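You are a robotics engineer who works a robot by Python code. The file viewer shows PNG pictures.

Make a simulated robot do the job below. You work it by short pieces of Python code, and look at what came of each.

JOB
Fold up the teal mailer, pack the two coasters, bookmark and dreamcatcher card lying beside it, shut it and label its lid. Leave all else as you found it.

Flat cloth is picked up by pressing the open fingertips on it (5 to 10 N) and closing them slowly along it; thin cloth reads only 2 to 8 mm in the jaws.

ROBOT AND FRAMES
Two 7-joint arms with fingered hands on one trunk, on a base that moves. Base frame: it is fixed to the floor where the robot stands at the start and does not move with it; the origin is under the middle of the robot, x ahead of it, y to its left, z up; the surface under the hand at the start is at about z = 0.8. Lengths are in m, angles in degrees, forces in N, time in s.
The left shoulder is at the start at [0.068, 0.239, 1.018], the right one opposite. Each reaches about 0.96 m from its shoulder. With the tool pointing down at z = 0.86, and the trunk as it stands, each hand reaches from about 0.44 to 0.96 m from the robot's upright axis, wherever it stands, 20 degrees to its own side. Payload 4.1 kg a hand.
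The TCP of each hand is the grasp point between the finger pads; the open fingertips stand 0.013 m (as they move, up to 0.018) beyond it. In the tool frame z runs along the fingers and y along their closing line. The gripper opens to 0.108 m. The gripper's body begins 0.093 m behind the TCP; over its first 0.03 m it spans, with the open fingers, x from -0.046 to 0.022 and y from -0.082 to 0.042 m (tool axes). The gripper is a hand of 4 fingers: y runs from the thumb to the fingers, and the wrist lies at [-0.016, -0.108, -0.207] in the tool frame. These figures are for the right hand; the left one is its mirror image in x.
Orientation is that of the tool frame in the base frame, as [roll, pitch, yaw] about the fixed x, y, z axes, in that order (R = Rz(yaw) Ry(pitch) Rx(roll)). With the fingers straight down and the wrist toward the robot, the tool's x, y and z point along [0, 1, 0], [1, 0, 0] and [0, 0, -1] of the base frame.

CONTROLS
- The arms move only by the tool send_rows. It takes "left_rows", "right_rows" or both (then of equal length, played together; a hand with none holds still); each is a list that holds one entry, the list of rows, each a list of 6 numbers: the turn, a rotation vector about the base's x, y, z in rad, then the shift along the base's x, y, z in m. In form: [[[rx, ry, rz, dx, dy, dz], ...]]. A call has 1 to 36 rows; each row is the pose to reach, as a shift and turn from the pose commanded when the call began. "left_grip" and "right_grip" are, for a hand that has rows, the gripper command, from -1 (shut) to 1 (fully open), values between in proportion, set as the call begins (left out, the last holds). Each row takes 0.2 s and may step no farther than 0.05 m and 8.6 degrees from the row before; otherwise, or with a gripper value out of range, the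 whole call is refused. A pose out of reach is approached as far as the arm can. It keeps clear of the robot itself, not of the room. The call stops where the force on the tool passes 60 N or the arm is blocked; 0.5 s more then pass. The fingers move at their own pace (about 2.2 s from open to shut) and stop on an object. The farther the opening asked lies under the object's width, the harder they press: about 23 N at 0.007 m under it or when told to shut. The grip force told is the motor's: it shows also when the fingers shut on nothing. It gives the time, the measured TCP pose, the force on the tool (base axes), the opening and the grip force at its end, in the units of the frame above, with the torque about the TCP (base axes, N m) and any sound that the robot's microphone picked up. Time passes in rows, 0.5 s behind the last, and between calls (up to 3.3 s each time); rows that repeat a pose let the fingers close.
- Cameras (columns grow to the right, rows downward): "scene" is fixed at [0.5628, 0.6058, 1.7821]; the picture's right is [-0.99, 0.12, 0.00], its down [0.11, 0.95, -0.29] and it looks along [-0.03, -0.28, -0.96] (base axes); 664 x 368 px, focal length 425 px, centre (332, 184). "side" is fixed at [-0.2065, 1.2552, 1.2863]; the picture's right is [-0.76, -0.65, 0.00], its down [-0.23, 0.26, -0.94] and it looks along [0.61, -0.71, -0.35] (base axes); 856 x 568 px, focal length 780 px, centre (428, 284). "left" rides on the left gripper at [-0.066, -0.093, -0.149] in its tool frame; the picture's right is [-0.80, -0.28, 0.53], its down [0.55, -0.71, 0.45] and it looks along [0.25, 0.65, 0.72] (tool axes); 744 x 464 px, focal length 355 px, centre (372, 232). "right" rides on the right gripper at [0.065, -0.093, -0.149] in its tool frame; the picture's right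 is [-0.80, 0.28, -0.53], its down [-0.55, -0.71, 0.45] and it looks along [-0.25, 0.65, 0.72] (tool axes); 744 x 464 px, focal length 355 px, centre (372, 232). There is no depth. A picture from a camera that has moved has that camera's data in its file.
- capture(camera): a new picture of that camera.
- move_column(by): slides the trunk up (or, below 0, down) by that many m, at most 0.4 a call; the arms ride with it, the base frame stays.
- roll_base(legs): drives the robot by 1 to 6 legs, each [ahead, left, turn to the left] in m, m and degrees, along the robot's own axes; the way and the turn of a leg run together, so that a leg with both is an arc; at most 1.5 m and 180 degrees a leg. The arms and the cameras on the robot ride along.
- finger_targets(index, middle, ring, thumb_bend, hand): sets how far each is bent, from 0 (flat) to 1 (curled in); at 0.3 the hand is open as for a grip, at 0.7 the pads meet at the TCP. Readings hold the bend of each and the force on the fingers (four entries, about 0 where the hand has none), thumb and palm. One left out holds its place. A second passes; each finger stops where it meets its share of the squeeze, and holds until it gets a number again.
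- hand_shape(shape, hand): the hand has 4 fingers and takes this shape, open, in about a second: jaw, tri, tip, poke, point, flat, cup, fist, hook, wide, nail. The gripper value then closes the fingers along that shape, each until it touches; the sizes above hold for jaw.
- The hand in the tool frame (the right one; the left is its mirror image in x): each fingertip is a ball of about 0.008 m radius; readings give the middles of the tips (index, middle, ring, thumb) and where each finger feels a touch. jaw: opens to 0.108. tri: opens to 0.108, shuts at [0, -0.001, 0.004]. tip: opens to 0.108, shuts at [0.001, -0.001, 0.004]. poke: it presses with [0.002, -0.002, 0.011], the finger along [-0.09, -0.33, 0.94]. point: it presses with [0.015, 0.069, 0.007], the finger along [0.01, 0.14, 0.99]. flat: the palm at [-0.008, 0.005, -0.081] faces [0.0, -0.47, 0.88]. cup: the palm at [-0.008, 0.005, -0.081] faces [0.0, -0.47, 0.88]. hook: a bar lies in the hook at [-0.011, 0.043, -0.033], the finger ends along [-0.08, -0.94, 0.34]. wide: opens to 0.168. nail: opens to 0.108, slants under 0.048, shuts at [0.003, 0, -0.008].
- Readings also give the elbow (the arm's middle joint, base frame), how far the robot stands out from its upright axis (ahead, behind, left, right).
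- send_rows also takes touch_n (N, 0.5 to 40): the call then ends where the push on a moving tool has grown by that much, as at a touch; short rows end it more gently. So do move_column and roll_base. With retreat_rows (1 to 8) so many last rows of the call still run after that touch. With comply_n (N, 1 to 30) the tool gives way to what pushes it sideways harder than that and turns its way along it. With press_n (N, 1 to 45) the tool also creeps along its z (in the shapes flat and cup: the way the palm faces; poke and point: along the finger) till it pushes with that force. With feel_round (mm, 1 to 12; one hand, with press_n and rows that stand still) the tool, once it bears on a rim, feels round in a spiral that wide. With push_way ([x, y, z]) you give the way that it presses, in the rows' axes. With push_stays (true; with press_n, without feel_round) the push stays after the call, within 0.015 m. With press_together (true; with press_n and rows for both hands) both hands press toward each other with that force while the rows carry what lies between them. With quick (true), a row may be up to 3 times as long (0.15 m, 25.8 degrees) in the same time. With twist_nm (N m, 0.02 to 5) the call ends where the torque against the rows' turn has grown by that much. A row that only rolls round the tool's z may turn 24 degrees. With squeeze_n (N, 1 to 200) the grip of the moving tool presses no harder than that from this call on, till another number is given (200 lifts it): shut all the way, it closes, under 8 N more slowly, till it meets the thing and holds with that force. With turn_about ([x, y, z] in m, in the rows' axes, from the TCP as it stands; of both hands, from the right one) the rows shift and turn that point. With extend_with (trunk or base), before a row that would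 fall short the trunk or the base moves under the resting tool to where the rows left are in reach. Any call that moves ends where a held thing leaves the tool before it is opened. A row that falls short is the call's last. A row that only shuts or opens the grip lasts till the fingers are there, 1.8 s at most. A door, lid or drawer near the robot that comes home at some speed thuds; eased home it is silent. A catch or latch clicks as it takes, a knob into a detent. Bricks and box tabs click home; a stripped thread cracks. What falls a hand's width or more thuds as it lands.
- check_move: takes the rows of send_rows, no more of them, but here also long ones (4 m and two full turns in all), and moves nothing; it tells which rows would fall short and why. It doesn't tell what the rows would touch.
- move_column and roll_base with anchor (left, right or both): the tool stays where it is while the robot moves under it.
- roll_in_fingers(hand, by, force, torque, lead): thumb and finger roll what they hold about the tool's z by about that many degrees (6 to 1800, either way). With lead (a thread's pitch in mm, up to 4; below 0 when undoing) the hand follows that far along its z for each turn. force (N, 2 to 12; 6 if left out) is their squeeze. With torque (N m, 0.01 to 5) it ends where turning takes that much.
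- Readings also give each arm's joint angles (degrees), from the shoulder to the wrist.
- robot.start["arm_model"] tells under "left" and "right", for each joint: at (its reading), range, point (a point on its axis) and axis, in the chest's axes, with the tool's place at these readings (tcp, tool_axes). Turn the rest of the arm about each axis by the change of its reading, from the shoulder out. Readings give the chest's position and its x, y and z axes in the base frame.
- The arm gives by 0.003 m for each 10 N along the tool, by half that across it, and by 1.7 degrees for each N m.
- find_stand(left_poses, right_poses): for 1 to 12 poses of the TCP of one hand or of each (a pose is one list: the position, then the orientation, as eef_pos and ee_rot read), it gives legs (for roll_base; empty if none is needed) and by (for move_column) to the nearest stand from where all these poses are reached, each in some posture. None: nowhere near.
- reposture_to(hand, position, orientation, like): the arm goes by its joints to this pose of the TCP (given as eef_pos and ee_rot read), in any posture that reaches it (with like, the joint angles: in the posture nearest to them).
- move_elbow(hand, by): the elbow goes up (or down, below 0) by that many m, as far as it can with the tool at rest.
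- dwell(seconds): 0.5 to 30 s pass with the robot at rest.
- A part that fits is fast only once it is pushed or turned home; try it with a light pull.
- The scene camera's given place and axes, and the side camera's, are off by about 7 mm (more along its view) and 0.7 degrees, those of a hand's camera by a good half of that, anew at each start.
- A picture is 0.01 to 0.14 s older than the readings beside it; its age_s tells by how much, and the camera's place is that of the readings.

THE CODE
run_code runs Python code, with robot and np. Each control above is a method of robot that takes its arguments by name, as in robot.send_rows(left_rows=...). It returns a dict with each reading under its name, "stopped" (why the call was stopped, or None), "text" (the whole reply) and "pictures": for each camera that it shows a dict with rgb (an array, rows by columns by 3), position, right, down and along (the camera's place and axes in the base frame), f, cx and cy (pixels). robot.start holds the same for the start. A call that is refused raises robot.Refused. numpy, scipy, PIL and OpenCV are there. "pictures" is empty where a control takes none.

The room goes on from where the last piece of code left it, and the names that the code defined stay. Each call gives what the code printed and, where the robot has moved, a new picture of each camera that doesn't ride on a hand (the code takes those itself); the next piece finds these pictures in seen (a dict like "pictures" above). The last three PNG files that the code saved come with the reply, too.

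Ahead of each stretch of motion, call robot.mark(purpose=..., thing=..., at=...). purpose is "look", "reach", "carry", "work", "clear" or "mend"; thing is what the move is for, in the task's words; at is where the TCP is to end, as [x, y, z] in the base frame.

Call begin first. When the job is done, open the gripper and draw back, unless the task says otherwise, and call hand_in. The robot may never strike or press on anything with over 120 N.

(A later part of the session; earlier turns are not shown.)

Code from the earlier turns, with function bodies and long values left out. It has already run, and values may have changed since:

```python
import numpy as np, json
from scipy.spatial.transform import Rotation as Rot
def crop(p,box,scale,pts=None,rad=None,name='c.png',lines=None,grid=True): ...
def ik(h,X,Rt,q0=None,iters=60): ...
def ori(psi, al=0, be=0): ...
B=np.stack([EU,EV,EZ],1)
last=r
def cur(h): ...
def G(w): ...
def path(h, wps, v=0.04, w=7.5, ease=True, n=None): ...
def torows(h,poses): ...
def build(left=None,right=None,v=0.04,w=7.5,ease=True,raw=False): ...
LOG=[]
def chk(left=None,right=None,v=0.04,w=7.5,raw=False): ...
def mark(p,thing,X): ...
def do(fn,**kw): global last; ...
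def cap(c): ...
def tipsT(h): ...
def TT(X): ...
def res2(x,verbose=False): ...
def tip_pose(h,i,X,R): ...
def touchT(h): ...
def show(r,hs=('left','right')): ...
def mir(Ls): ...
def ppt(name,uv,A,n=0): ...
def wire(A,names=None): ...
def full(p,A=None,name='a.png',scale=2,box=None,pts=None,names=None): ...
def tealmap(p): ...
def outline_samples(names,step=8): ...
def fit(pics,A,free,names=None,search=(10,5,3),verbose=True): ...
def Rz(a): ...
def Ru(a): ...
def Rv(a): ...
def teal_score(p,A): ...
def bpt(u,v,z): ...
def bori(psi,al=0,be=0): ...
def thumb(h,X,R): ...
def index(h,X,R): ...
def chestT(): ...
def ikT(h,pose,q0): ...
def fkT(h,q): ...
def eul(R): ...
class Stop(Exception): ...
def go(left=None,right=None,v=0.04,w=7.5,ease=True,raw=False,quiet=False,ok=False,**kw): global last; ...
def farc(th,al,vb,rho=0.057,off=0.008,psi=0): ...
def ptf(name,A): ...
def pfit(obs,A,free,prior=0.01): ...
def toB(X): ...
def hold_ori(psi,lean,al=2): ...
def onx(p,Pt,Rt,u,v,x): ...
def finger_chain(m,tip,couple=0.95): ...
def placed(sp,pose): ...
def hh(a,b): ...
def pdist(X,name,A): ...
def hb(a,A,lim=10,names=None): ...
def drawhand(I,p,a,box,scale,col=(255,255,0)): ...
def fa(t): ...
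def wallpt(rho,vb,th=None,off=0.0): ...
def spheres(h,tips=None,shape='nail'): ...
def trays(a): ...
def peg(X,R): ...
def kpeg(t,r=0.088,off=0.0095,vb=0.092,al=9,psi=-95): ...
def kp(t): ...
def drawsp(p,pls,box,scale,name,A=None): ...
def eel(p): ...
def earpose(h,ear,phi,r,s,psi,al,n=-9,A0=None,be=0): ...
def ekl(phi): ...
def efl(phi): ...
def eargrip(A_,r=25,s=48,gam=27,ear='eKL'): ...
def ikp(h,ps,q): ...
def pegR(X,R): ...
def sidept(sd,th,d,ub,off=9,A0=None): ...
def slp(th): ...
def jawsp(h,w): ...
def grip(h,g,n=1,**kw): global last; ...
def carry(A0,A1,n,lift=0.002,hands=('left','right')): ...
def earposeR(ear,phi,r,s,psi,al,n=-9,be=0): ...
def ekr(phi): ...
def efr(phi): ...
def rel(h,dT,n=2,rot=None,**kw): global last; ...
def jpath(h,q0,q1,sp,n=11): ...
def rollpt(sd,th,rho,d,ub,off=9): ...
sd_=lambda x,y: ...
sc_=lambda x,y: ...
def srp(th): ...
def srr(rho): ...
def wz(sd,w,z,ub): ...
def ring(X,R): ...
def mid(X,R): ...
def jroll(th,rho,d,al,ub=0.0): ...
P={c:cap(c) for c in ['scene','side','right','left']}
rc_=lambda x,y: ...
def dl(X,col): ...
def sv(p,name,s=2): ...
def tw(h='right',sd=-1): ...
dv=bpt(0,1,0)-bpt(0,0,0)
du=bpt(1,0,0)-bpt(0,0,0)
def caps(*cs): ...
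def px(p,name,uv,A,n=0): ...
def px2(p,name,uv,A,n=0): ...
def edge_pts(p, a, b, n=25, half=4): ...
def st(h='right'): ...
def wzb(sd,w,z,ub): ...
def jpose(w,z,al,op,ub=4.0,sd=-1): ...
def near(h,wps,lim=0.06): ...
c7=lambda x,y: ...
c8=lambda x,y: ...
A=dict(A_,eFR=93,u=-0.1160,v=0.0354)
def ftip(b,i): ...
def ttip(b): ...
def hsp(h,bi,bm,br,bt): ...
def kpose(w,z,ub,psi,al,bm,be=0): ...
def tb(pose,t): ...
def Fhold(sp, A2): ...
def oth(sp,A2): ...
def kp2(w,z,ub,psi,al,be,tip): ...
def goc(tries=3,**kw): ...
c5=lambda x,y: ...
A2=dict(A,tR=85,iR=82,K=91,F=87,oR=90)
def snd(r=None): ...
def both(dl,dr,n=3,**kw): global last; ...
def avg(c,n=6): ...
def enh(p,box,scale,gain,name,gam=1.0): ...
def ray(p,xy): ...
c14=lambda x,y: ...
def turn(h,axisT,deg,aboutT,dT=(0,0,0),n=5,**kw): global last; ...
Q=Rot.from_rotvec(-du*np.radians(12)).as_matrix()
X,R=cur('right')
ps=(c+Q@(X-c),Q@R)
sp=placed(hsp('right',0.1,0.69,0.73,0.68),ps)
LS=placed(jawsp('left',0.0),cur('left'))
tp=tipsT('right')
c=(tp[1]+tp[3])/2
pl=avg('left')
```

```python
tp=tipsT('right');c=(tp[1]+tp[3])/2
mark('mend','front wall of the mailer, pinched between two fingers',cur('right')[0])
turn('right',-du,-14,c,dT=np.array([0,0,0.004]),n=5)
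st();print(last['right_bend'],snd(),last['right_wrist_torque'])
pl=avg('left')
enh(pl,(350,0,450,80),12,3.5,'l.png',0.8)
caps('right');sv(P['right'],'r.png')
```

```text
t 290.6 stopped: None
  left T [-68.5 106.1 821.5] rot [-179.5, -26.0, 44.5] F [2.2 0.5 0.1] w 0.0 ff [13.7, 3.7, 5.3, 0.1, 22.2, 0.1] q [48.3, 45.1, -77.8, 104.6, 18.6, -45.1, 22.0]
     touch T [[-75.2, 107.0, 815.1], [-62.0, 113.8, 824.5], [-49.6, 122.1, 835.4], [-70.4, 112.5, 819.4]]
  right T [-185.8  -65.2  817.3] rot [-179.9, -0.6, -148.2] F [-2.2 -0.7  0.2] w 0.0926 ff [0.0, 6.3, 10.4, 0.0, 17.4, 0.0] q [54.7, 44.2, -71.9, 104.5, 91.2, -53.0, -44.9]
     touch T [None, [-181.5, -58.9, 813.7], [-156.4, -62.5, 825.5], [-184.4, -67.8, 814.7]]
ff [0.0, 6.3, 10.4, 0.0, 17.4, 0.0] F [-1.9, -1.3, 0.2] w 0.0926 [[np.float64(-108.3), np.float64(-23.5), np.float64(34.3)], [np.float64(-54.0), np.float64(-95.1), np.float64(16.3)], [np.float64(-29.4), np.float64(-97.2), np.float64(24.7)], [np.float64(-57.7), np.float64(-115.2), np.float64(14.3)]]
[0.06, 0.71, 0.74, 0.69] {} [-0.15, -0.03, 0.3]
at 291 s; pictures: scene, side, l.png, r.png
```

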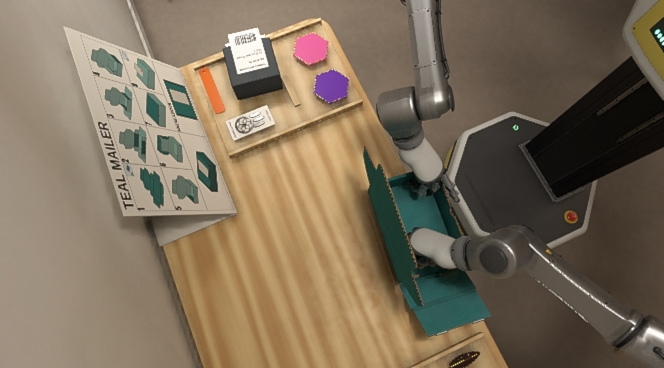

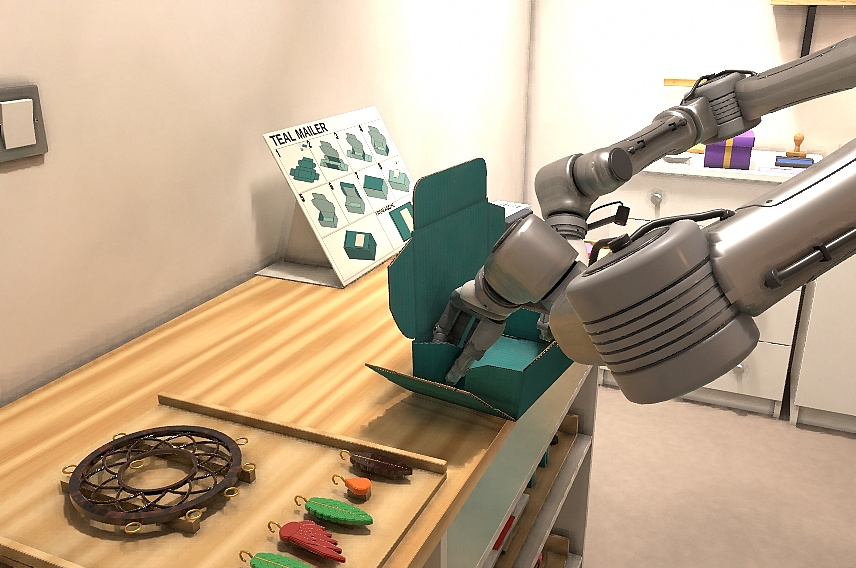

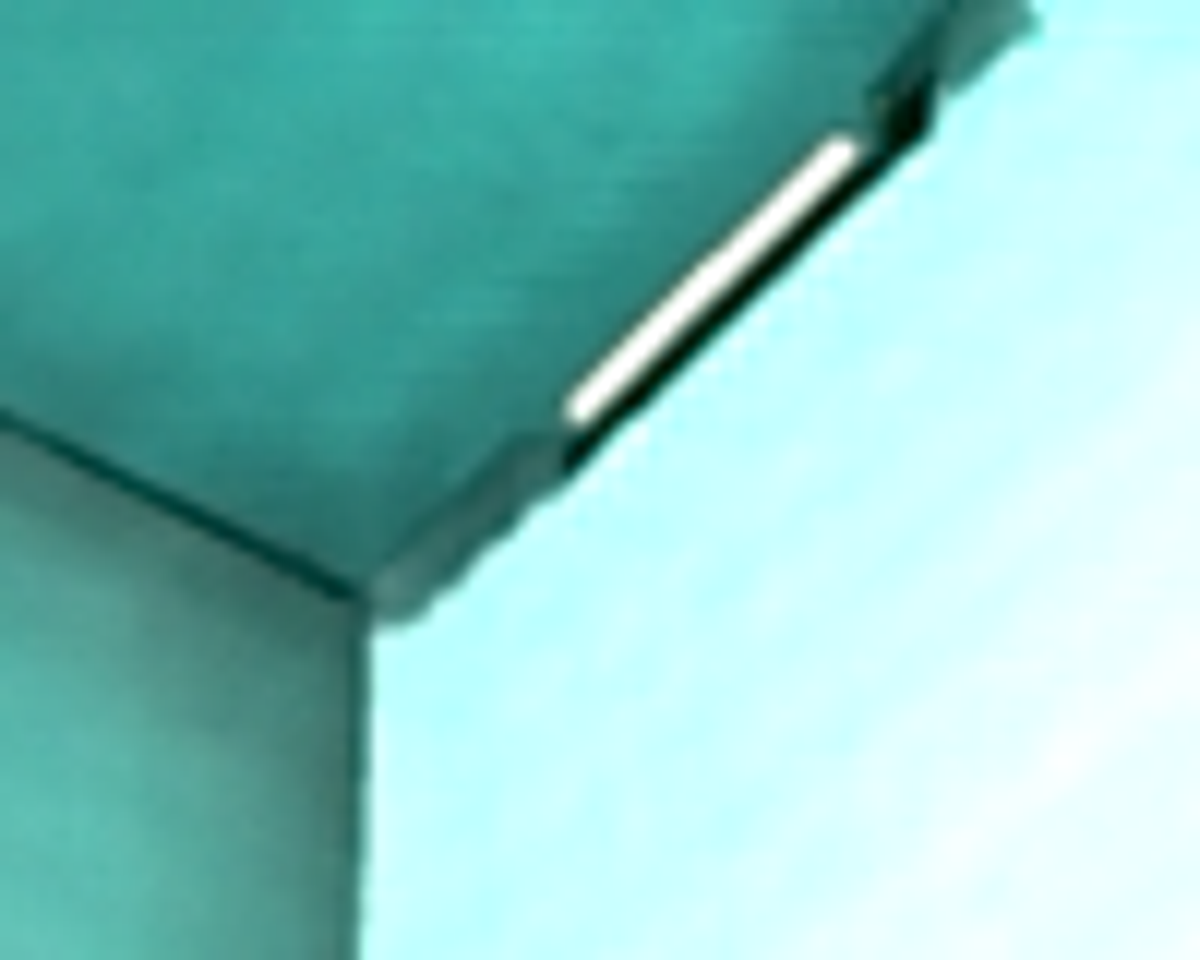

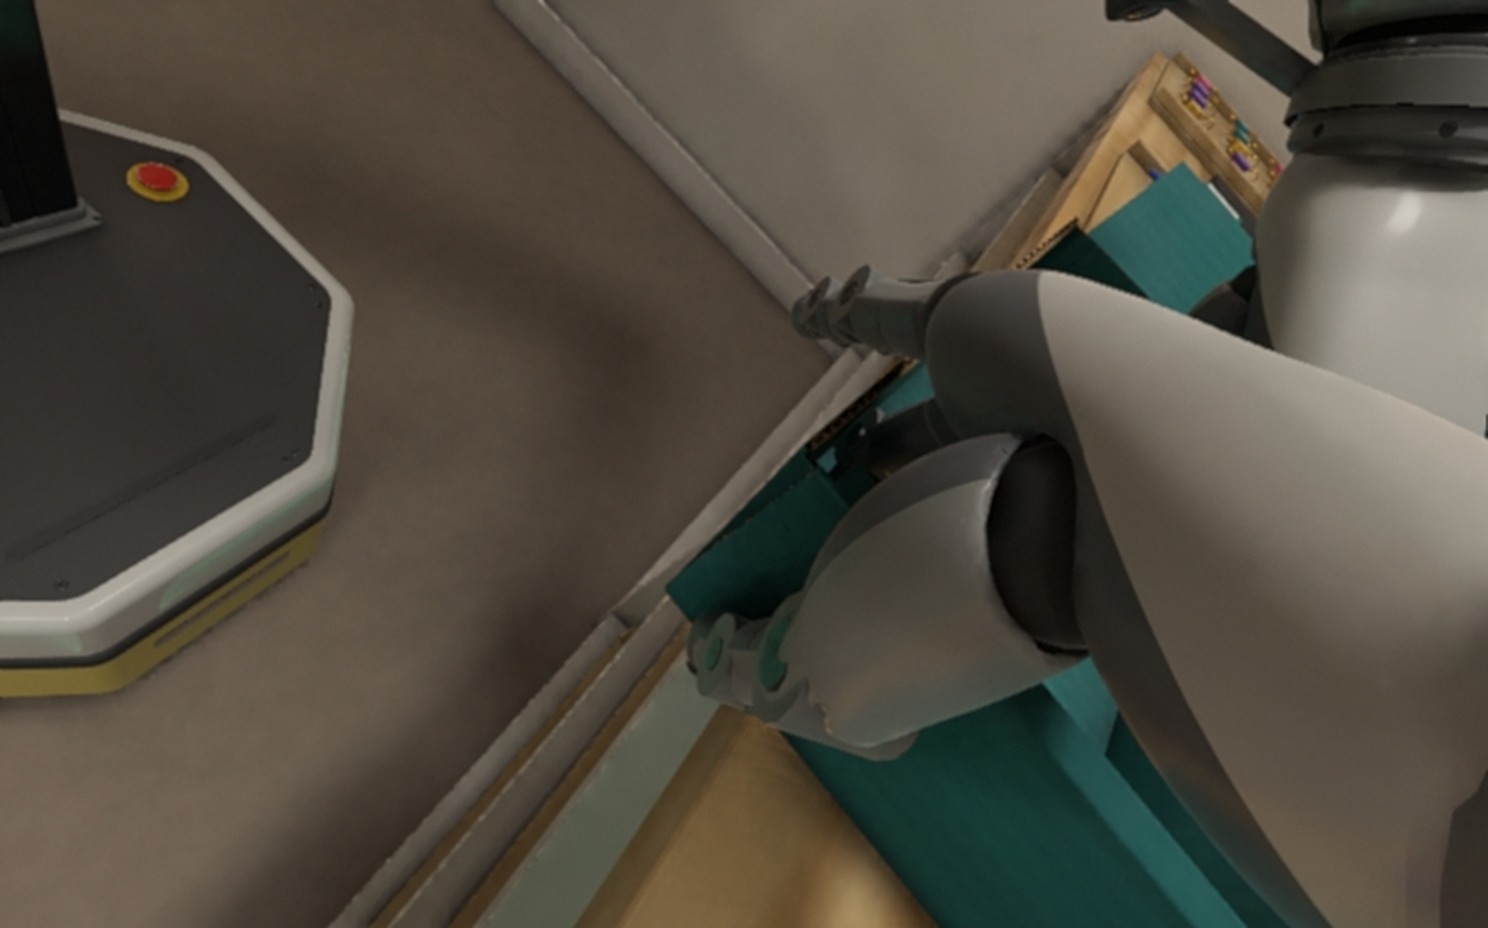

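```python
for i,r in enumerate(LOG[-30:]):
    t=r['text'].lower()
    if any(s in t for s in ('click','sound','heard','thud')): print(i,[l for l in r['text'].split('\n') if any(s in l.lower() for s in ('click','sound','heard','thud'))])
p=P['right'];q=pl
sv(dict(pl,rgb=np.clip(pl['rgb']*1.3,0,255).astype(np.uint8)),'l.png')
obs=[(p,'oR',(-74,-113),np.array([334,295])),(p,'F',(-142.5,110.5),np.array([538.5,111])),(p,'F',(-142.5,-110.5),np.array([404,223])),(p,'iL',(-67.5,256.5),np.array([592,81.5])),
     (q,'base',(74,-110.5),np.array([350+365/12,600/12]))]
A_=pfit(obs,dict(A,F=87),['u','v','a','F','oL'])
A_.update(K=86,tR=62,iR=116,oR=90,eFR=90,eKR=90)
full(p,A_,'r.png',2);full(dict(pl,rgb=np.clip(pl['rgb']*1.3,0,255).astype(np.uint8)),A_,'l.png',2)
```

```text
{'u': np.float64(-115.4), 'v': np.float64(36.8), 'a': np.float64(-7.3), 'F': np.float64(84.2), 'oL': np.float64(36.9)} res [ 0.1 -0.5  1.3 -2.4 -1.4  1.5  0.4  0.5  2.8  1.3]
at 291 s; pictures: r.png, l.png
```

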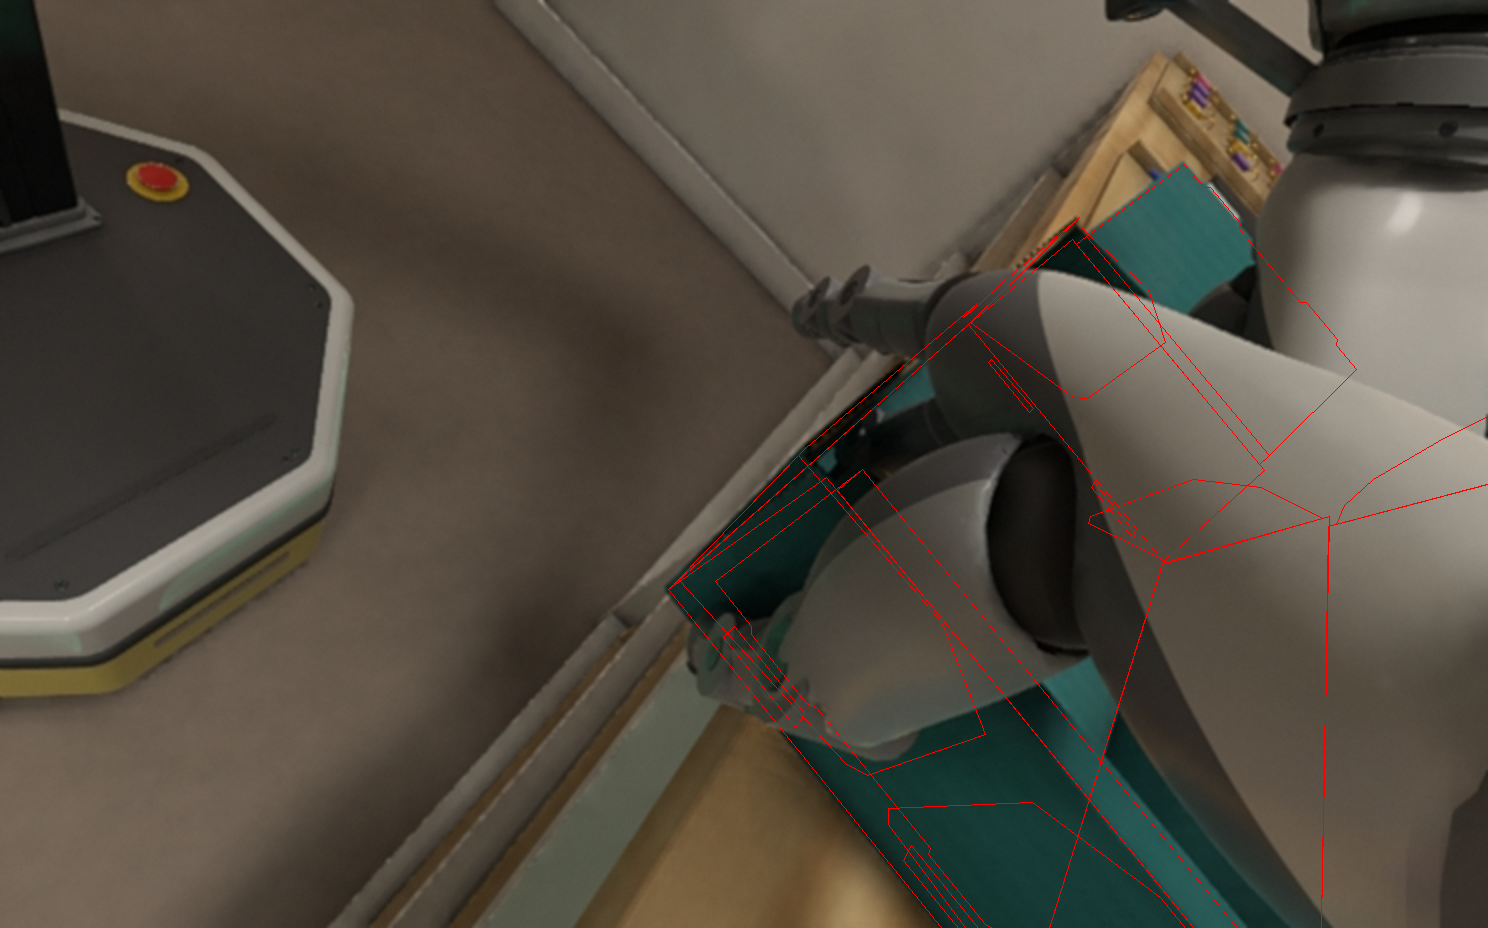

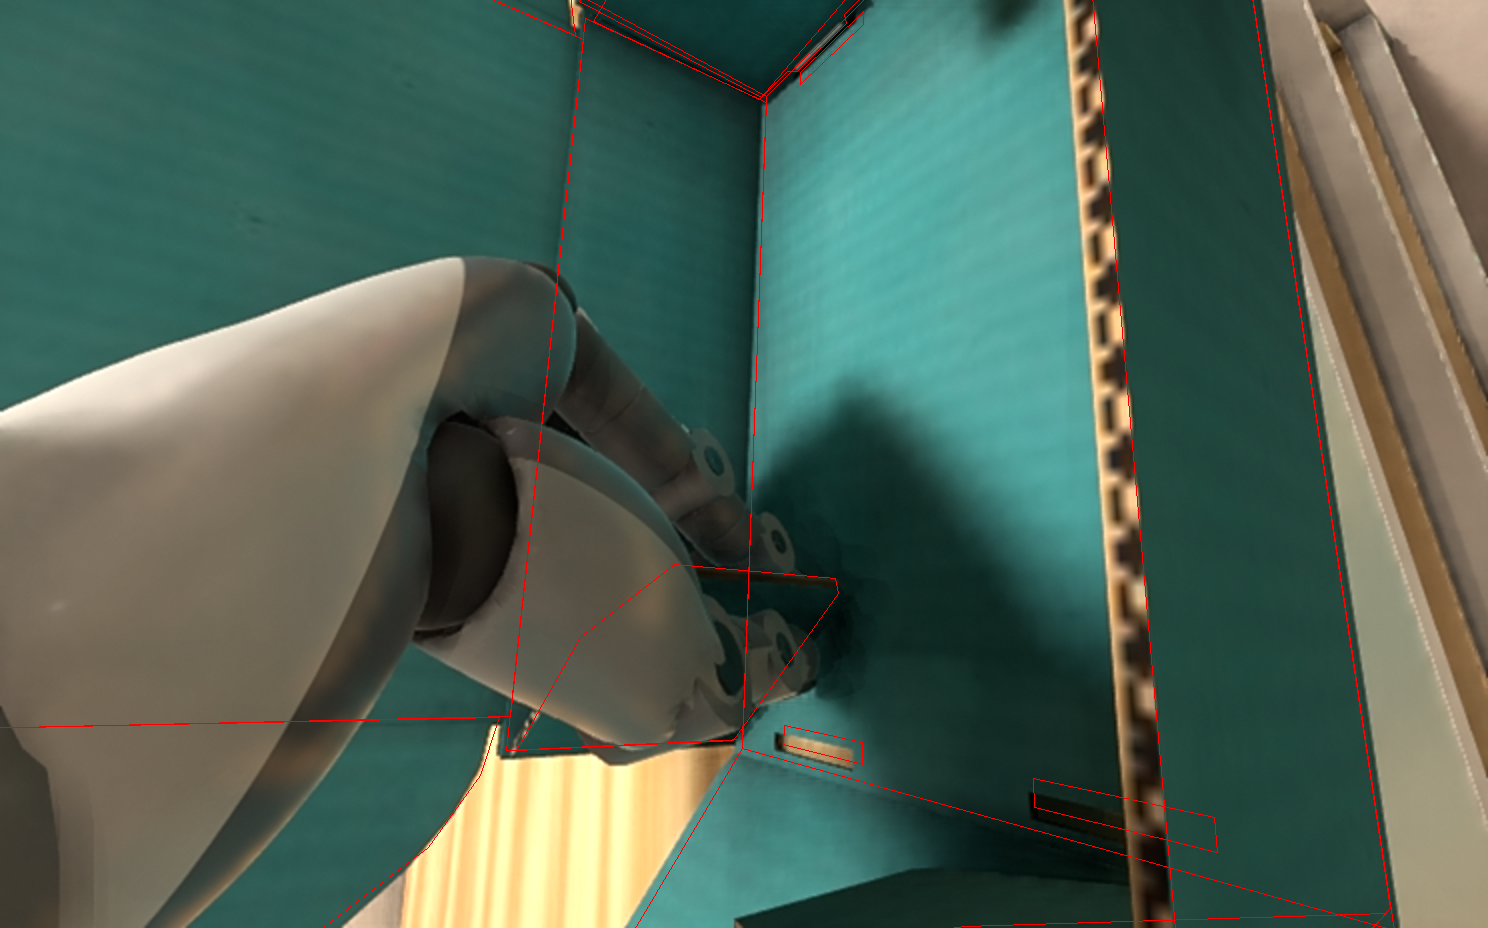

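```python
A=dict(A_,F=85,eFL=74)
def realsp(h):
    t=np.array(last[h+'_fingertips']);return placed(spheres(h,t,'jaw'),cur(h))
RS=realsp('right')
ql=np.array(last['left_joint angles'])
JS=jawsp('left',0.0)
res=[]
for psi in (-50,-70,-90,-105):
  for al in (0,15,30,45):
    for be in (0,10,20,-10):
      for ub in (15,25,35):
        R=bori(psi,al,be);tip=np.array([-0.009,0.0075,0.005])
        ps=(wzb(-1,4,84,ub)-R@tip,R)
        sp=placed(JS,ps)
        d=hh(sp,RS)[0];o=hb(sp,A,60,['lid','dR','K','tuck']);dl=min([v[0] for k,v in o.items() if k!='table']+[60])
        res.append((min(d,dl),d,dl,psi,al,be,ub,ps))
res.sort(key=lambda r:-r[0])
for r in res[:14]:
    ps=r[-1];print(r[:-1],ikp('left',ps,ql),[tb(ps,t) for t in ([0.01,0.0075,0.005],[0.003,-0.0075,0.003])])
```

```text
(16, 16, 20, -70, 45, -10, 15) (array([ 55.,  38., -89.,  86.,  33.,  24.,  37.]), 0.0, 58) [array([32.6, 10.4, 80.7]), array([20.5, 18.8, 72.9])]
(15, 15, 15, -50, 30, -10, 25) (array([ 40.,  34., -63., 102.,  33., -21.,  29.]), 0.0, 42) [array([39.3, 16. , 80.7]), array([24.3, 21.7, 76.2])]
(14, 15, 14, -50, 15, 0, 25) (array([ 48.,  33., -66., 105.,  35., -42.,  28.]), 0.0, 39) [array([39.6, 16.2, 84. ]), array([24.5, 23.2, 82. ])]
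(14, 16, 14, -70, 30, -10, 15) (array([  69.,   39., -102.,   90.,   38.,   16.,   43.]), 0.0, 45) [array([32.6, 10.4, 80.7]), array([20.4, 20.8, 76.2])]
(13, 19, 13, -70, 45, 0, 25) (array([ 53.,  38., -86.,  87.,  31.,  22.,  28.]), 0.0, 57) [array([42.9, 10.5, 84. ]), array([32.2, 19.4, 74.8])]
(12, 12, 16, -50, 15, -10, 15) (array([ 49.,  34., -66., 104.,  47., -38.,  26.]), 0.0, 40) [array([29.3, 16. , 80.7]), array([14.1, 22.9, 80. ])]
(12, 18, 12, -70, 30, 0, 25) (array([ 67.,  40., -97.,  96.,  54.,   7.,  17.]), 0.0, 48) [array([42.9, 10.5, 84. ]), array([31.5, 21.3, 78.2])]
(12, 12, 15, -70, 45, 10, 25) (array([ 50.,  38., -81.,  89.,  26.,  18.,  21.]), 0.0, 55) [array([42.6, 10.4, 87.3]), array([33.5, 19.9, 77. ])]
(11, 11, 18, -50, 30, 0, 25) (array([ 38.,  33., -63., 103.,  21., -25.,  30.]), 0.0, 41) [array([39.6, 16.2, 84. ]), array([25.2, 22.4, 78.2])]
(11, 13, 11, -50, 30, 10, 35) (array([ 38.,  31., -64., 102.,  11., -27.,  29.]), 0.0, 42) [array([49.3, 16. , 87.3]), array([35.8, 23. , 80.4])]
(10, 13, 10, -50, 45, 0, 35) (array([ 30.,  29., -58.,  95.,  10.,  -5.,  30.]), 0.0, 49) [array([49.6, 16.2, 84. ]), array([36.5, 20.9, 74.8])]
(10, 10, 19, -50, 45, -10, 25) (array([ 30.,  30., -58.,  97.,  18.,  -5.,  33.]), 0.0, 47) [array([39.3, 16. , 80.7]), array([25.1, 19.8, 72.9])]
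(10, 18, 10, -70, 15, 0, 25) (array([ 59.,  36., -72.,  98.,  73., -32.,  -8.]), 0.0, 46) [array([42.9, 10.5, 84. ]), array([31.1, 22.2, 82. ])]
(10, 10, 15, -70, 30, 10, 25) (array([ 57.,  40., -83.,  99.,  47.,  -4.,   7.]), 0.0, 45) [array([42.6, 10.4, 87.3]), array([32.3, 21.5, 80.4])]
at 291 s; pictures: none, as the robot has not moved
```

```python
def sweep(h,wps,sp,others=(),A_=None,names=None,lim=8,v=0.02):
    out=[]
    for ps in path(h,wps,v,5,False):
        s=placed(sp,ps)
        out.append((list(np.round(ps[0]*1000).astype(int)),[hh(s,o)[0] for o in others],hb(s,A_ or A,lim,names)))
    for o in out: print([int(x) for x in o[0]],o[1],o[2])
Xl,Rl=cur('left')
R=bori(-52,20,-3);tip=np.array([-0.009,0.0075,0.005])
Pp=(wzb(-1,4,84,25)-R@tip,R)
Pa=(Pp[0]+np.array([0,0,0.010]),R)
Rm=bori(-55,10,10)
W1=(Xl-0.008*du+np.array([0,0,0.062]),Rl)
W2=(bpt(0.028,-0.02,0.898),Rm)
print(eul(Rl),eul(R))
sweep('left',[W1],jawsp('left',0.022),[RS])
sweep('left',[W1,W2,Pa],jawsp('left',0.0),[RS])
print(chk(left=[W1,W2,Pa]))
```

```text
[-179.49999999999997, -26.0, 44.49999999999999] [160.00000000000003, 3.0000000000000044, 47.5899763379055]
Traceback (most recent call last):
  File "code168", line 16, in <module>
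    sweep('left',[W1],jawsp('left',0.022),[RS])
    ~~~~~^^^^^^^^^^^^^^^^^^^^^^^^^^^^^^^^^^^^^^
  File "code168", line 4, in sweep
    for ps in path(h,wps,v,5,False):
              ~~~~^^^^^^^^^^^^^^^^^
  File "code9", line 10, in path
    p0,Ra=cur(h);Ps=[p0]+[np.asarray(a,float) for a,_ in wps];Rs=[Ra]
          ~~~^^^
  File "code9", line 4, in cur
    def cur(h): return toT(last[h+'_eef_pos']),B.T@Rm(last[h+'_ee_rot'])
                                                   ~~^^^^^^^^^^^^^^^^^^^
TypeError: 'numpy.ndarray' object is not callable
at 291 s; pictures: none, as the robot has not moved
```

```python
Rmid=Rm
def Rm(e): return Rot.from_euler('xyz',e,degrees=True).as_matrix()
print(eul(cur('left')[1]))
sweep('left',[W1],jawsp('left',0.022),[RS])
sweep('left',[W1,W2,Pa],jawsp('left',0.0),[RS])
print(chk(left=[W1,W2,Pa]))
```

```text
[-179.49999999999997, -26.0, 44.49999999999999]
[-70, 106, 837] [81] {'K': (-1, 'r2'), 'lid': (1, 'r2')}
[-72, 106, 852] [82] {'K': (3, 'r2'), 'lid': (2, 'r2')}
[-74, 107, 868] [85] {'lid': (5, 'r2'), 'eKL': (8, 'i3')}
[-76, 107, 884] [90] {}
[-71, 107, 847] [82] {'K': (7, 'r2'), 'lid': (7, 'r2'), 'eKL': (-2, 't3')}
[-73, 107, 869] [86] {'eKL': (-2, 'i3')}
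[-76, 107, 882] [90] {}
[-79, 102, 888] [93] {}
[-81, 86, 892] [87] {}
[-84, 63, 895] [74] {}
[-87, 38, 897] [60] {}
[-90, 15, 898] [48] {}
[-93, -4, 898] [40] {}
[-96, -23, 898] [33] {}
[-98, -43, 897] [26] {}
[-101, -62, 897] [19] {}
rows [8]
every row is in reach
left fingertips at the last pose, as now bent (base frame): [[0.382, 0.355, 0.894], [0.394, 0.369, 0.896], [0.405, 0.383, 0.897], [0.378, 0.369, 0.89]]
None
at 291 s; pictures: scene, side
```

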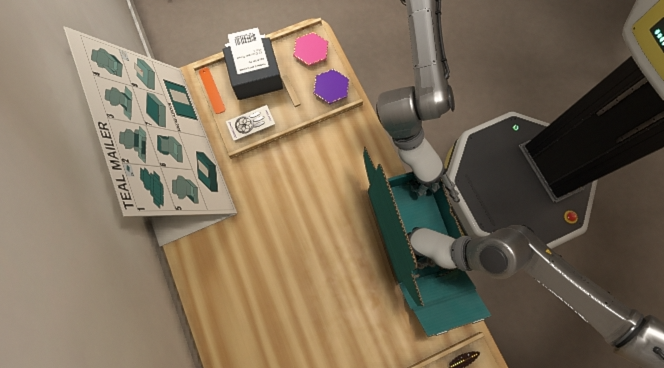

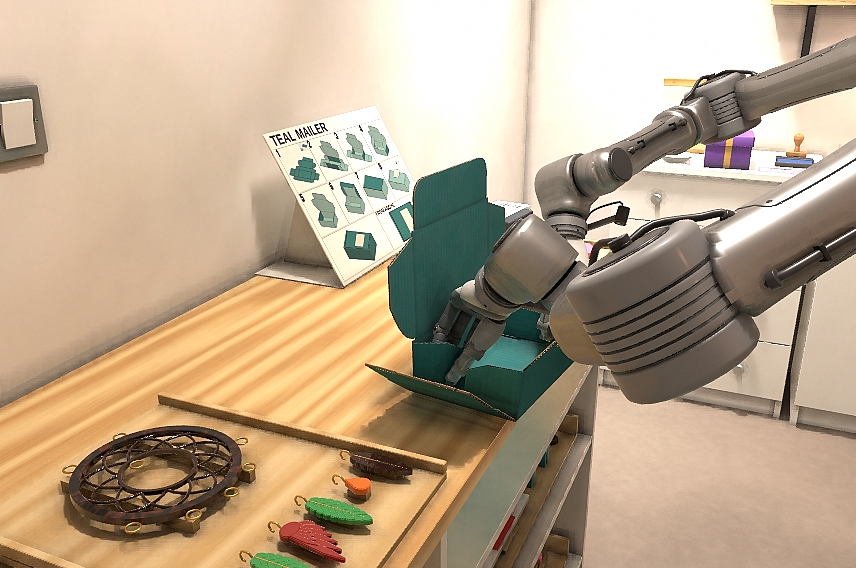

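```python
mark('clear','back left ear of the mailer',W1[0])
grip('left',G(0.014))
W1=(cur('left')[0]-0.010*du+np.array([0,0,0.066]),Rl)
go(left=[W1],v=0.02,ok=True)
mark('reach','top of the right side wall',Pa[0])
go(left=[W2,Pa],v=0.03,left_grip=-1,ok=True)
st('left');st()
caps('left','right')
full(P['left'],dict(A,eKL=85),'l.png',2);full(P['right'],dict(A,eKL=85),'r.png',2)
```

```text
t 292.3 stopped: None
  left T [-68.5 106.3 821.3] rot [-179.6, -26.0, 44.6] F [ 1.1 -0.   0.2] w 0.0165 ff [0.4, 0.0, 0.4, 0.0, 0.4, 0.0] q [48.2, 45.0, -77.7, 104.7, 18.3, -45.2, 22.2]
     touch T [[-69.3, 93.3, 805.2], None, [-42.9, 115.4, 832.4], [-72.9, 111.4, 820.3]]
  right T [-185.3  -64.9  817.2] rot [-179.9, -0.9, -148.8] F [ 0.2 -0.5 -0.2] w 0.0884 ff [0.0, 12.4, 7.5, 0.0, 17.8, 0.0] q [54.6, 44.2, -71.8, 104.4, 91.2, -52.8, -44.4]
     touch T [None, [-180.6, -58.5, 812.8], [-155.8, -64.1, 825.9], [-183.4, -67.7, 815.6]]
t 293.8 stopped: None
  left T [-77.4 106.1 887.8] rot [-179.6, -26.1, 44.5] F [-0.3 -0.4  0.3] w 0.0131 ff [0.1, 0.0, 0.0, 0.0, 0.0, 0.0] q [52.6, 49.5, -76.1, 113.9, 23.8, -51.2, 22.4]
  right T [-185.5  -65.2  816.9] rot [179.9, -0.5, -148.6] F [ 0.   1.1 -0.3] w 0.0945 ff [1.7, 12.7, 7.3, 0.0, 17.2, 0.0] q [54.4, 44.4, -71.7, 104.6, 91.1, -52.5, -44.8]
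     touch T [[-201.0, -13.6, 873.1], [-180.8, -58.6, 812.3], [-156.9, -65.4, 824.0], [-183.2, -67.6, 815.1]]
t 295.9 stopped: None
  left T [-98.9 -61.3 897.1] rot [160.3, 3.0, 47.7] F [ 0.   0.1 -0.3] w 0.0 ff [0.0, 0.1, 0.7, 0.0, 0.0, 0.0] q [48.9, 35.6, -68.2, 105.1, 36.6, -33.4, 29.1]
     touch T [None, None, [-53.6, -61.7, 941.4], None]
  right T [-184.6  -65.6  816.8] rot [179.9, -0.8, -148.9] F [ 0.8 -0.5  0.8] w 0.088 ff [1.1, 14.7, 10.1, 0.0, 20.0, 0.0] q [54.6, 44.3, -71.8, 104.4, 91.3, -52.7, -44.5]
     touch T [[-201.0, -14.8, 870.9], [-180.4, -58.5, 812.5], [-159.6, -63.7, 820.6], [-183.2, -67.6, 815.1]]
ff [0.0, 0.1, 0.7, 0.0, 0.0, 0.0] F [0.0, 0.1, -0.3] w 0.0 [[np.float64(24.8), np.float64(-108.6), np.float64(94.5)], [np.float64(36.5), np.float64(-88.2), np.float64(93.2)], [np.float64(51.7), np.float64(-81.3), np.float64(95.5)], [np.float64(28.0), np.float64(-99.2), np.float64(95.6)]]
ff [1.1, 14.7, 10.1, 0.0, 20.0, 0.0] F [0.9, -0.3, 0.8] w 0.088 [[np.float64(-99.8), np.float64(-27.4), np.float64(31.6)], [np.float64(-50.0), np.float64(-96.8), np.float64(14.8)], [np.float64(-27.9), np.float64(-101.3), np.float64(25.3)], [np.float64(-54.6), np.float64(-117.1), np.float64(13.8)]]
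at 297 s; pictures: scene, side, l.png, r.png
```

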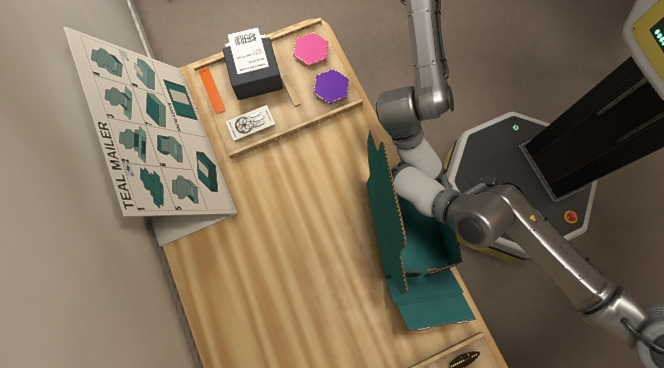

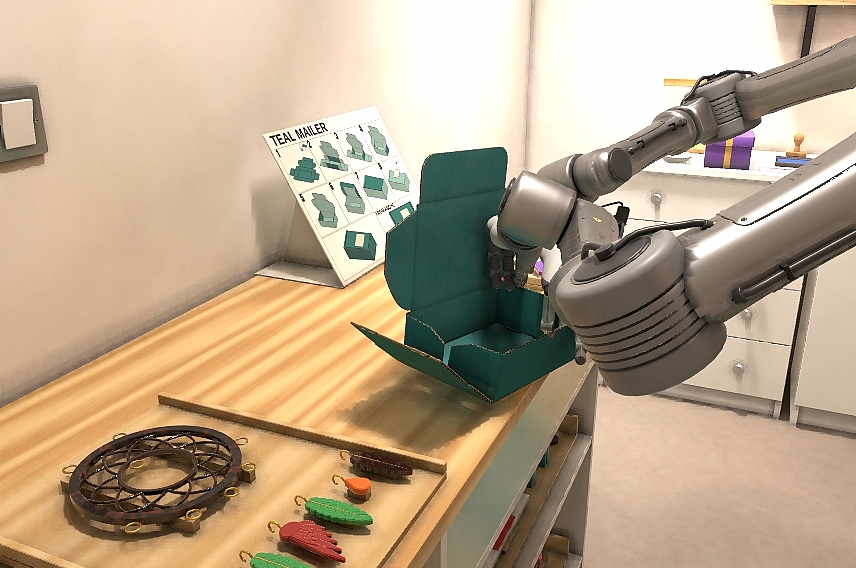

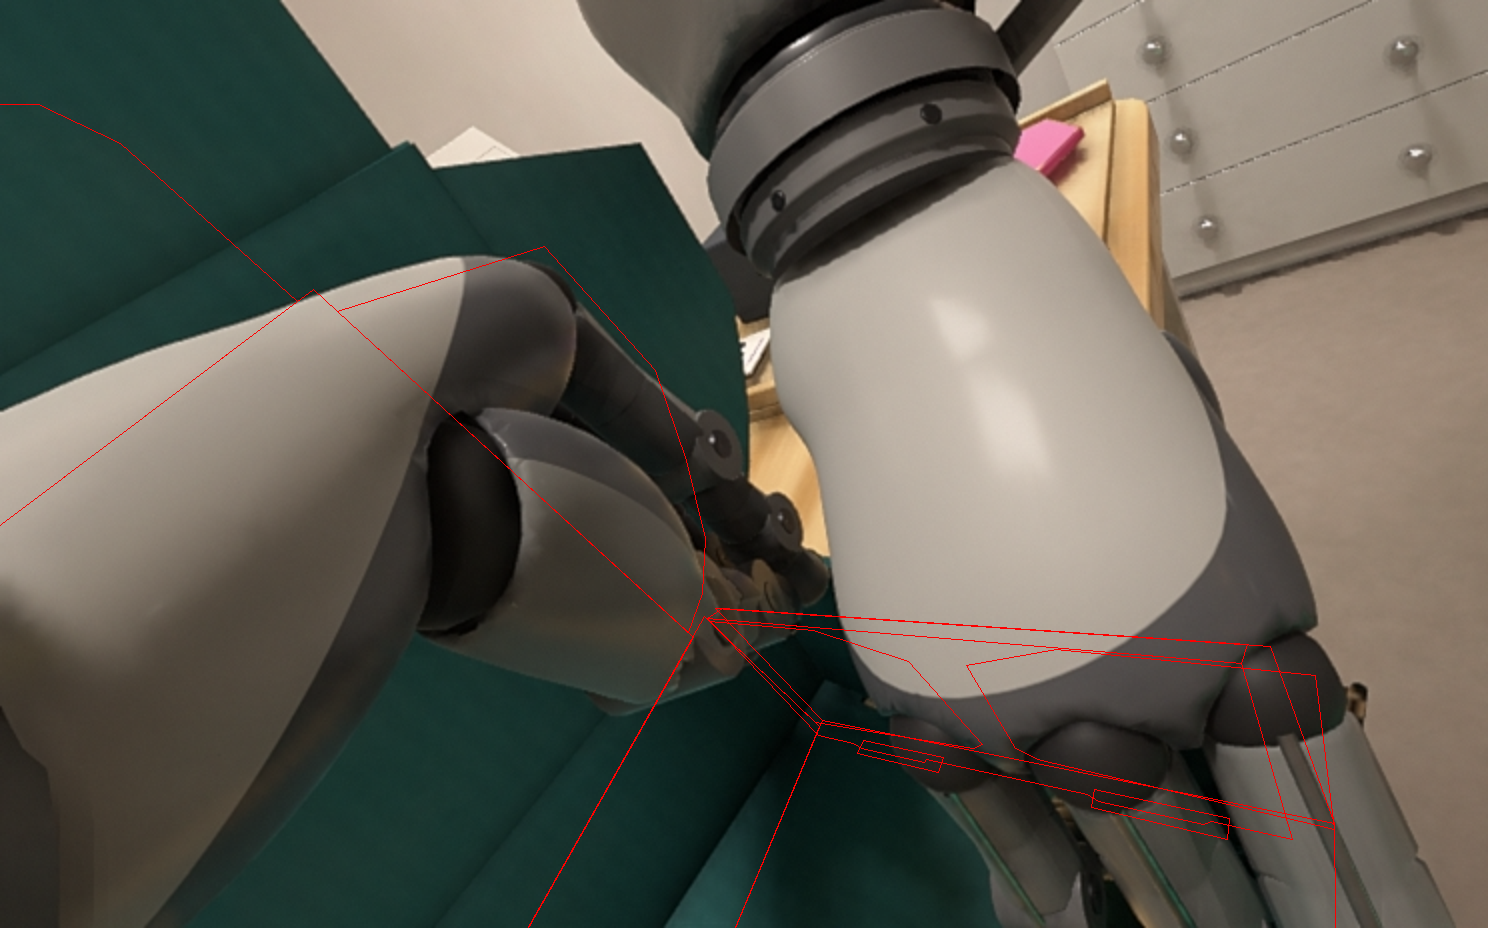

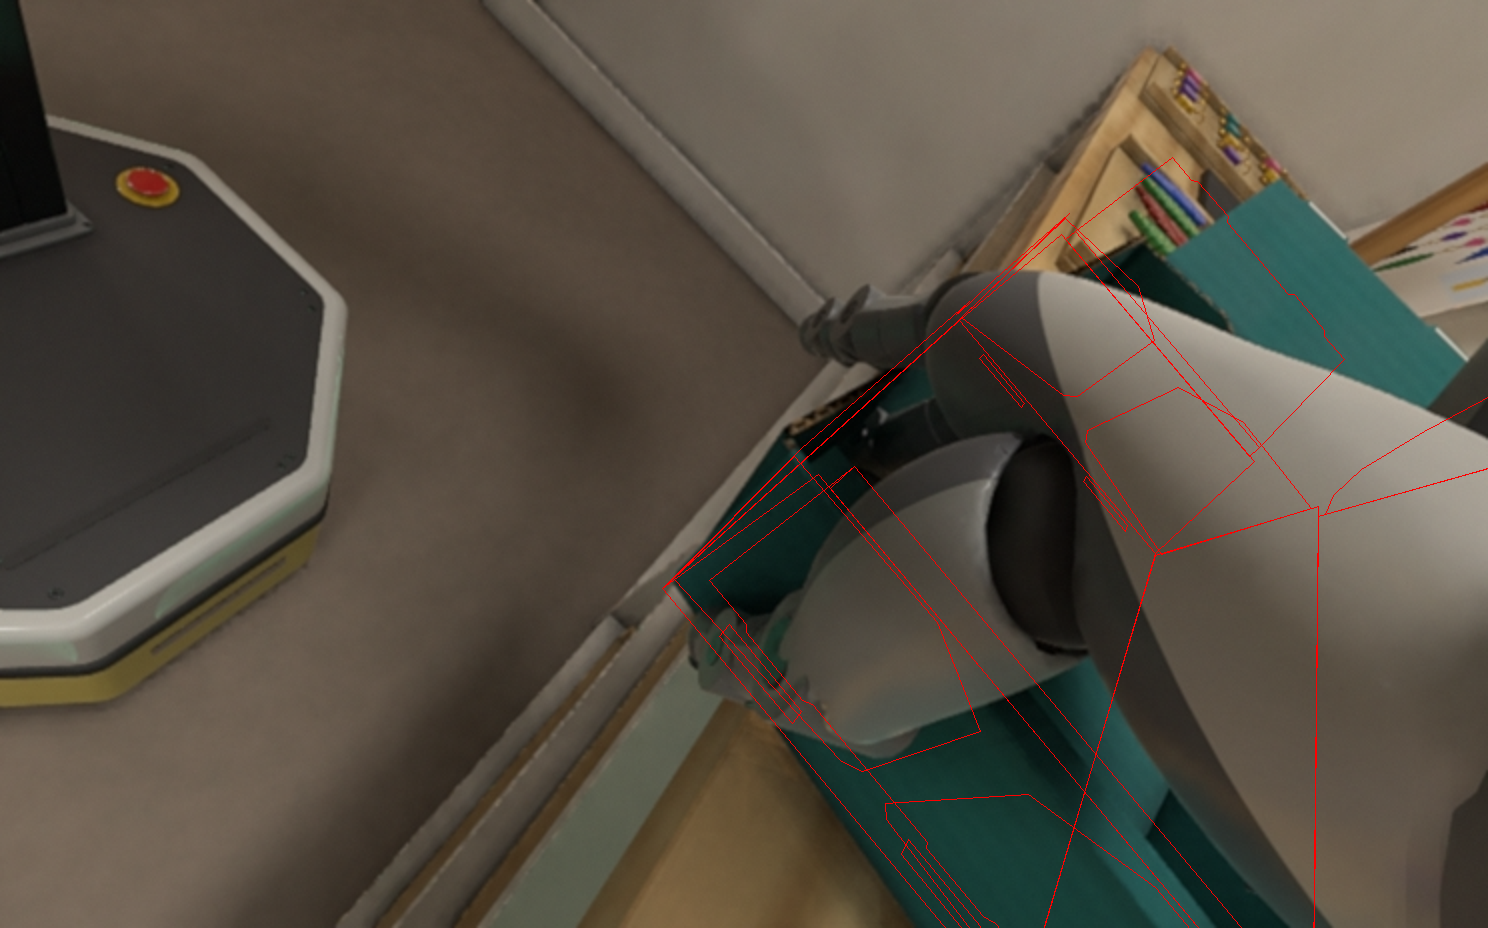

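```python
caps('side','scene')
crop(P['side'],(330,130,610,420),4,name='d.png')
crop(P['scene'],(350,110,500,350),5,name='s.png')
```

```text
at 299 s; pictures: d.png, s.png
```

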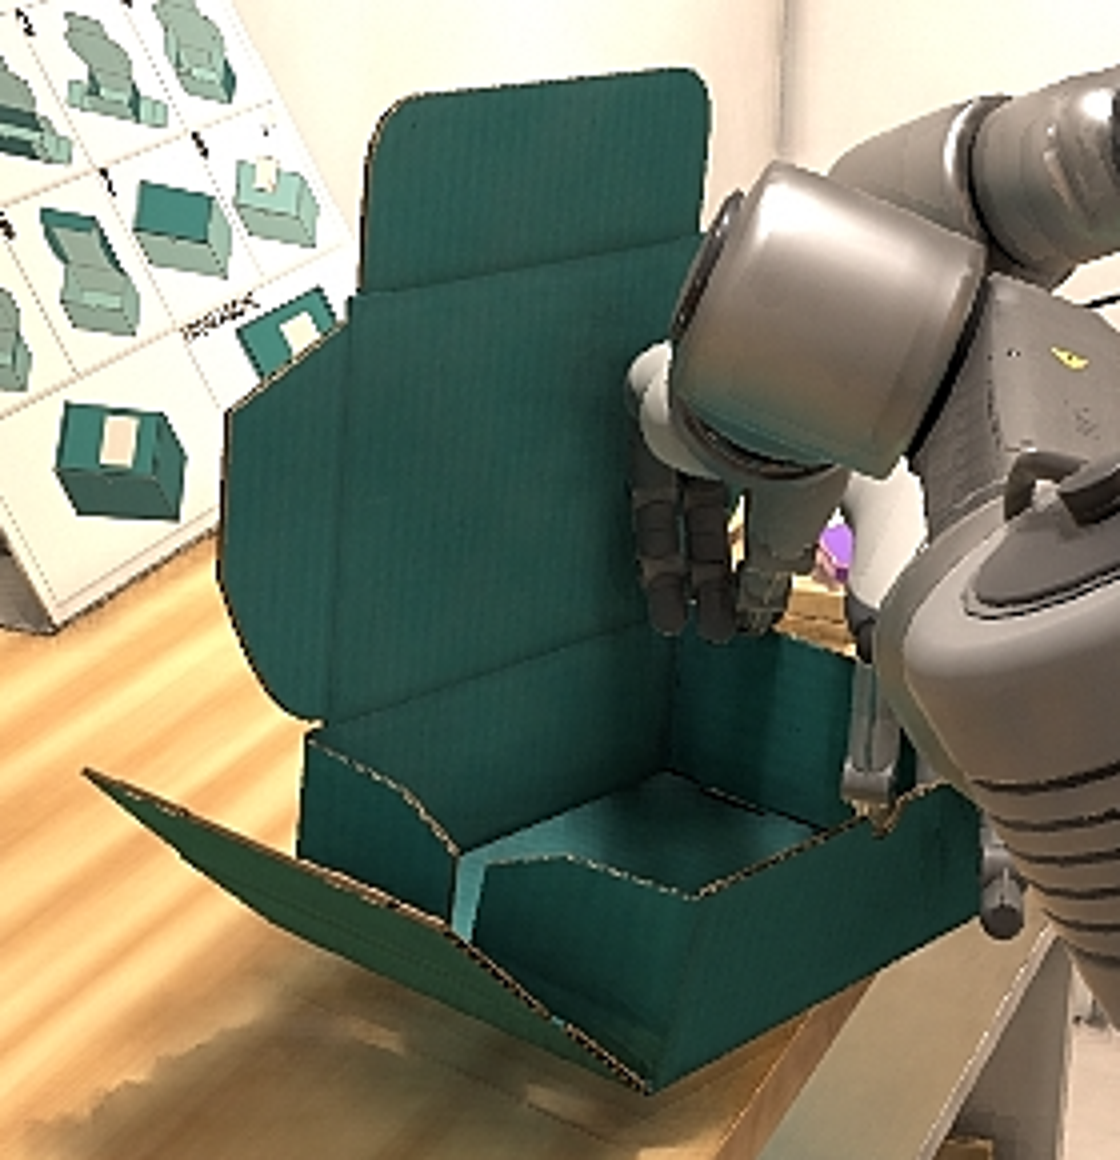

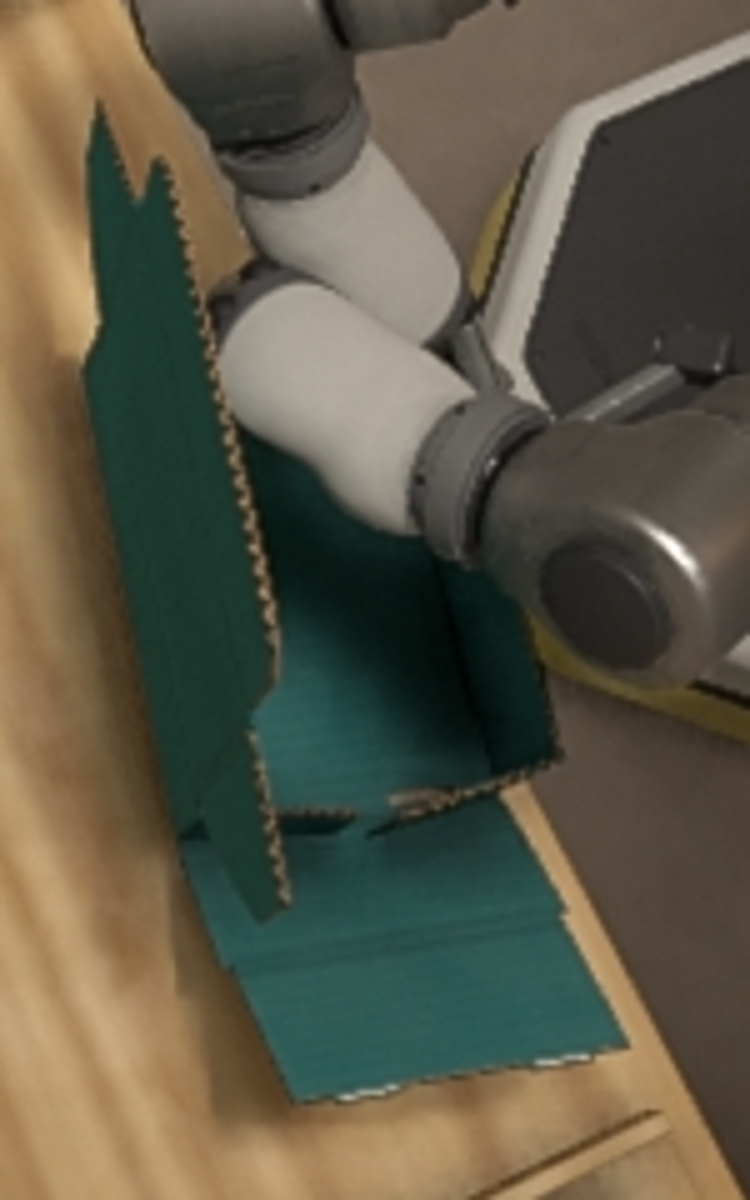

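```python
caps('right')
sd_=lambda x,y:np.array([330+x/4,130+y/4]);sc_=lambda x,y:np.array([350+x/5,110+y/5])
S_,C_,R_=P['side'],P['scene'],P['right']
obs=[(S_,'F',(-142.5,110.5),sd_(692,895)),(S_,'base',(-74,113),sd_(652,1090)),(S_,'K',(142.5,110.5),sd_(310,738)),(S_,'iL',(67.5,256.5),sd_(85,772)),(S_,'lid',(287,102.5),sd_(350,298)),(S_,'dL',(259,162),sd_(228,412)),(S_,'base',(73,-106),sd_(668,772)),(S_,'eKL',(124,180),sd_(457,852)),(S_,'eFL',(-124,180),sd_(487,866)),
(C_,'iL',(67.5,256.5),sc_(298,1100)),(C_,'iL',(-67.5,256.5),sc_(630,1048)),(C_,'F',(-142.5,110.5),sc_(562,765)),(C_,'dR',(259,-162),sc_(100,100)),(C_,'base',(74,113),sc_(180,838)),
(R_,'oR',(-74,-113),np.array([337,291])),(R_,'F',(-142.5,-110.5),np.array([393,216])),(R_,'iL',(-67.5,256.5),np.array([641.5,90])),(R_,'F',(-142.5,110.5),np.array([571.5,120]))]
A_=pfit(obs,dict(A,eKL=90),['u','v','z','a','roll','pitch','F','K','lid','oL','eKL','eFL'])
full(R_,A_,'r.png',2);full(S_,A_,'d.png',4,box=(330,130,610,420))
```

```text
{'u': np.float64(-101.4), 'v': np.float64(27.1), 'z': np.float64(13.5), 'a': np.float64(-15.6), 'roll': np.float64(4.2), 'pitch': np.float64(-4.2), 'F': np.float64(85.2), 'K': np.float64(88.2), 'lid': np.float64(-0.8), 'oL': np.float64(38.5), 'eKL': np.float64(84.7), 'eFL': np.float64(79.2)} res [ 2.7 -0.3  0.2  0.4 -0.6 -1.   0.3 -1.6  0.1  0.  -1.9  0.1 -2.4  0.4
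  0.2  0.5  0.2  0.3 -1.   0.2 -1.1 -0.5 -0.6 -0.7  2.1 -0.3 -0.9  1.6
 -0.1 -0.5  0.   0.3 -1.6  0.3  0.5 -1.3]
at 301 s; pictures: r.png, d.png
```

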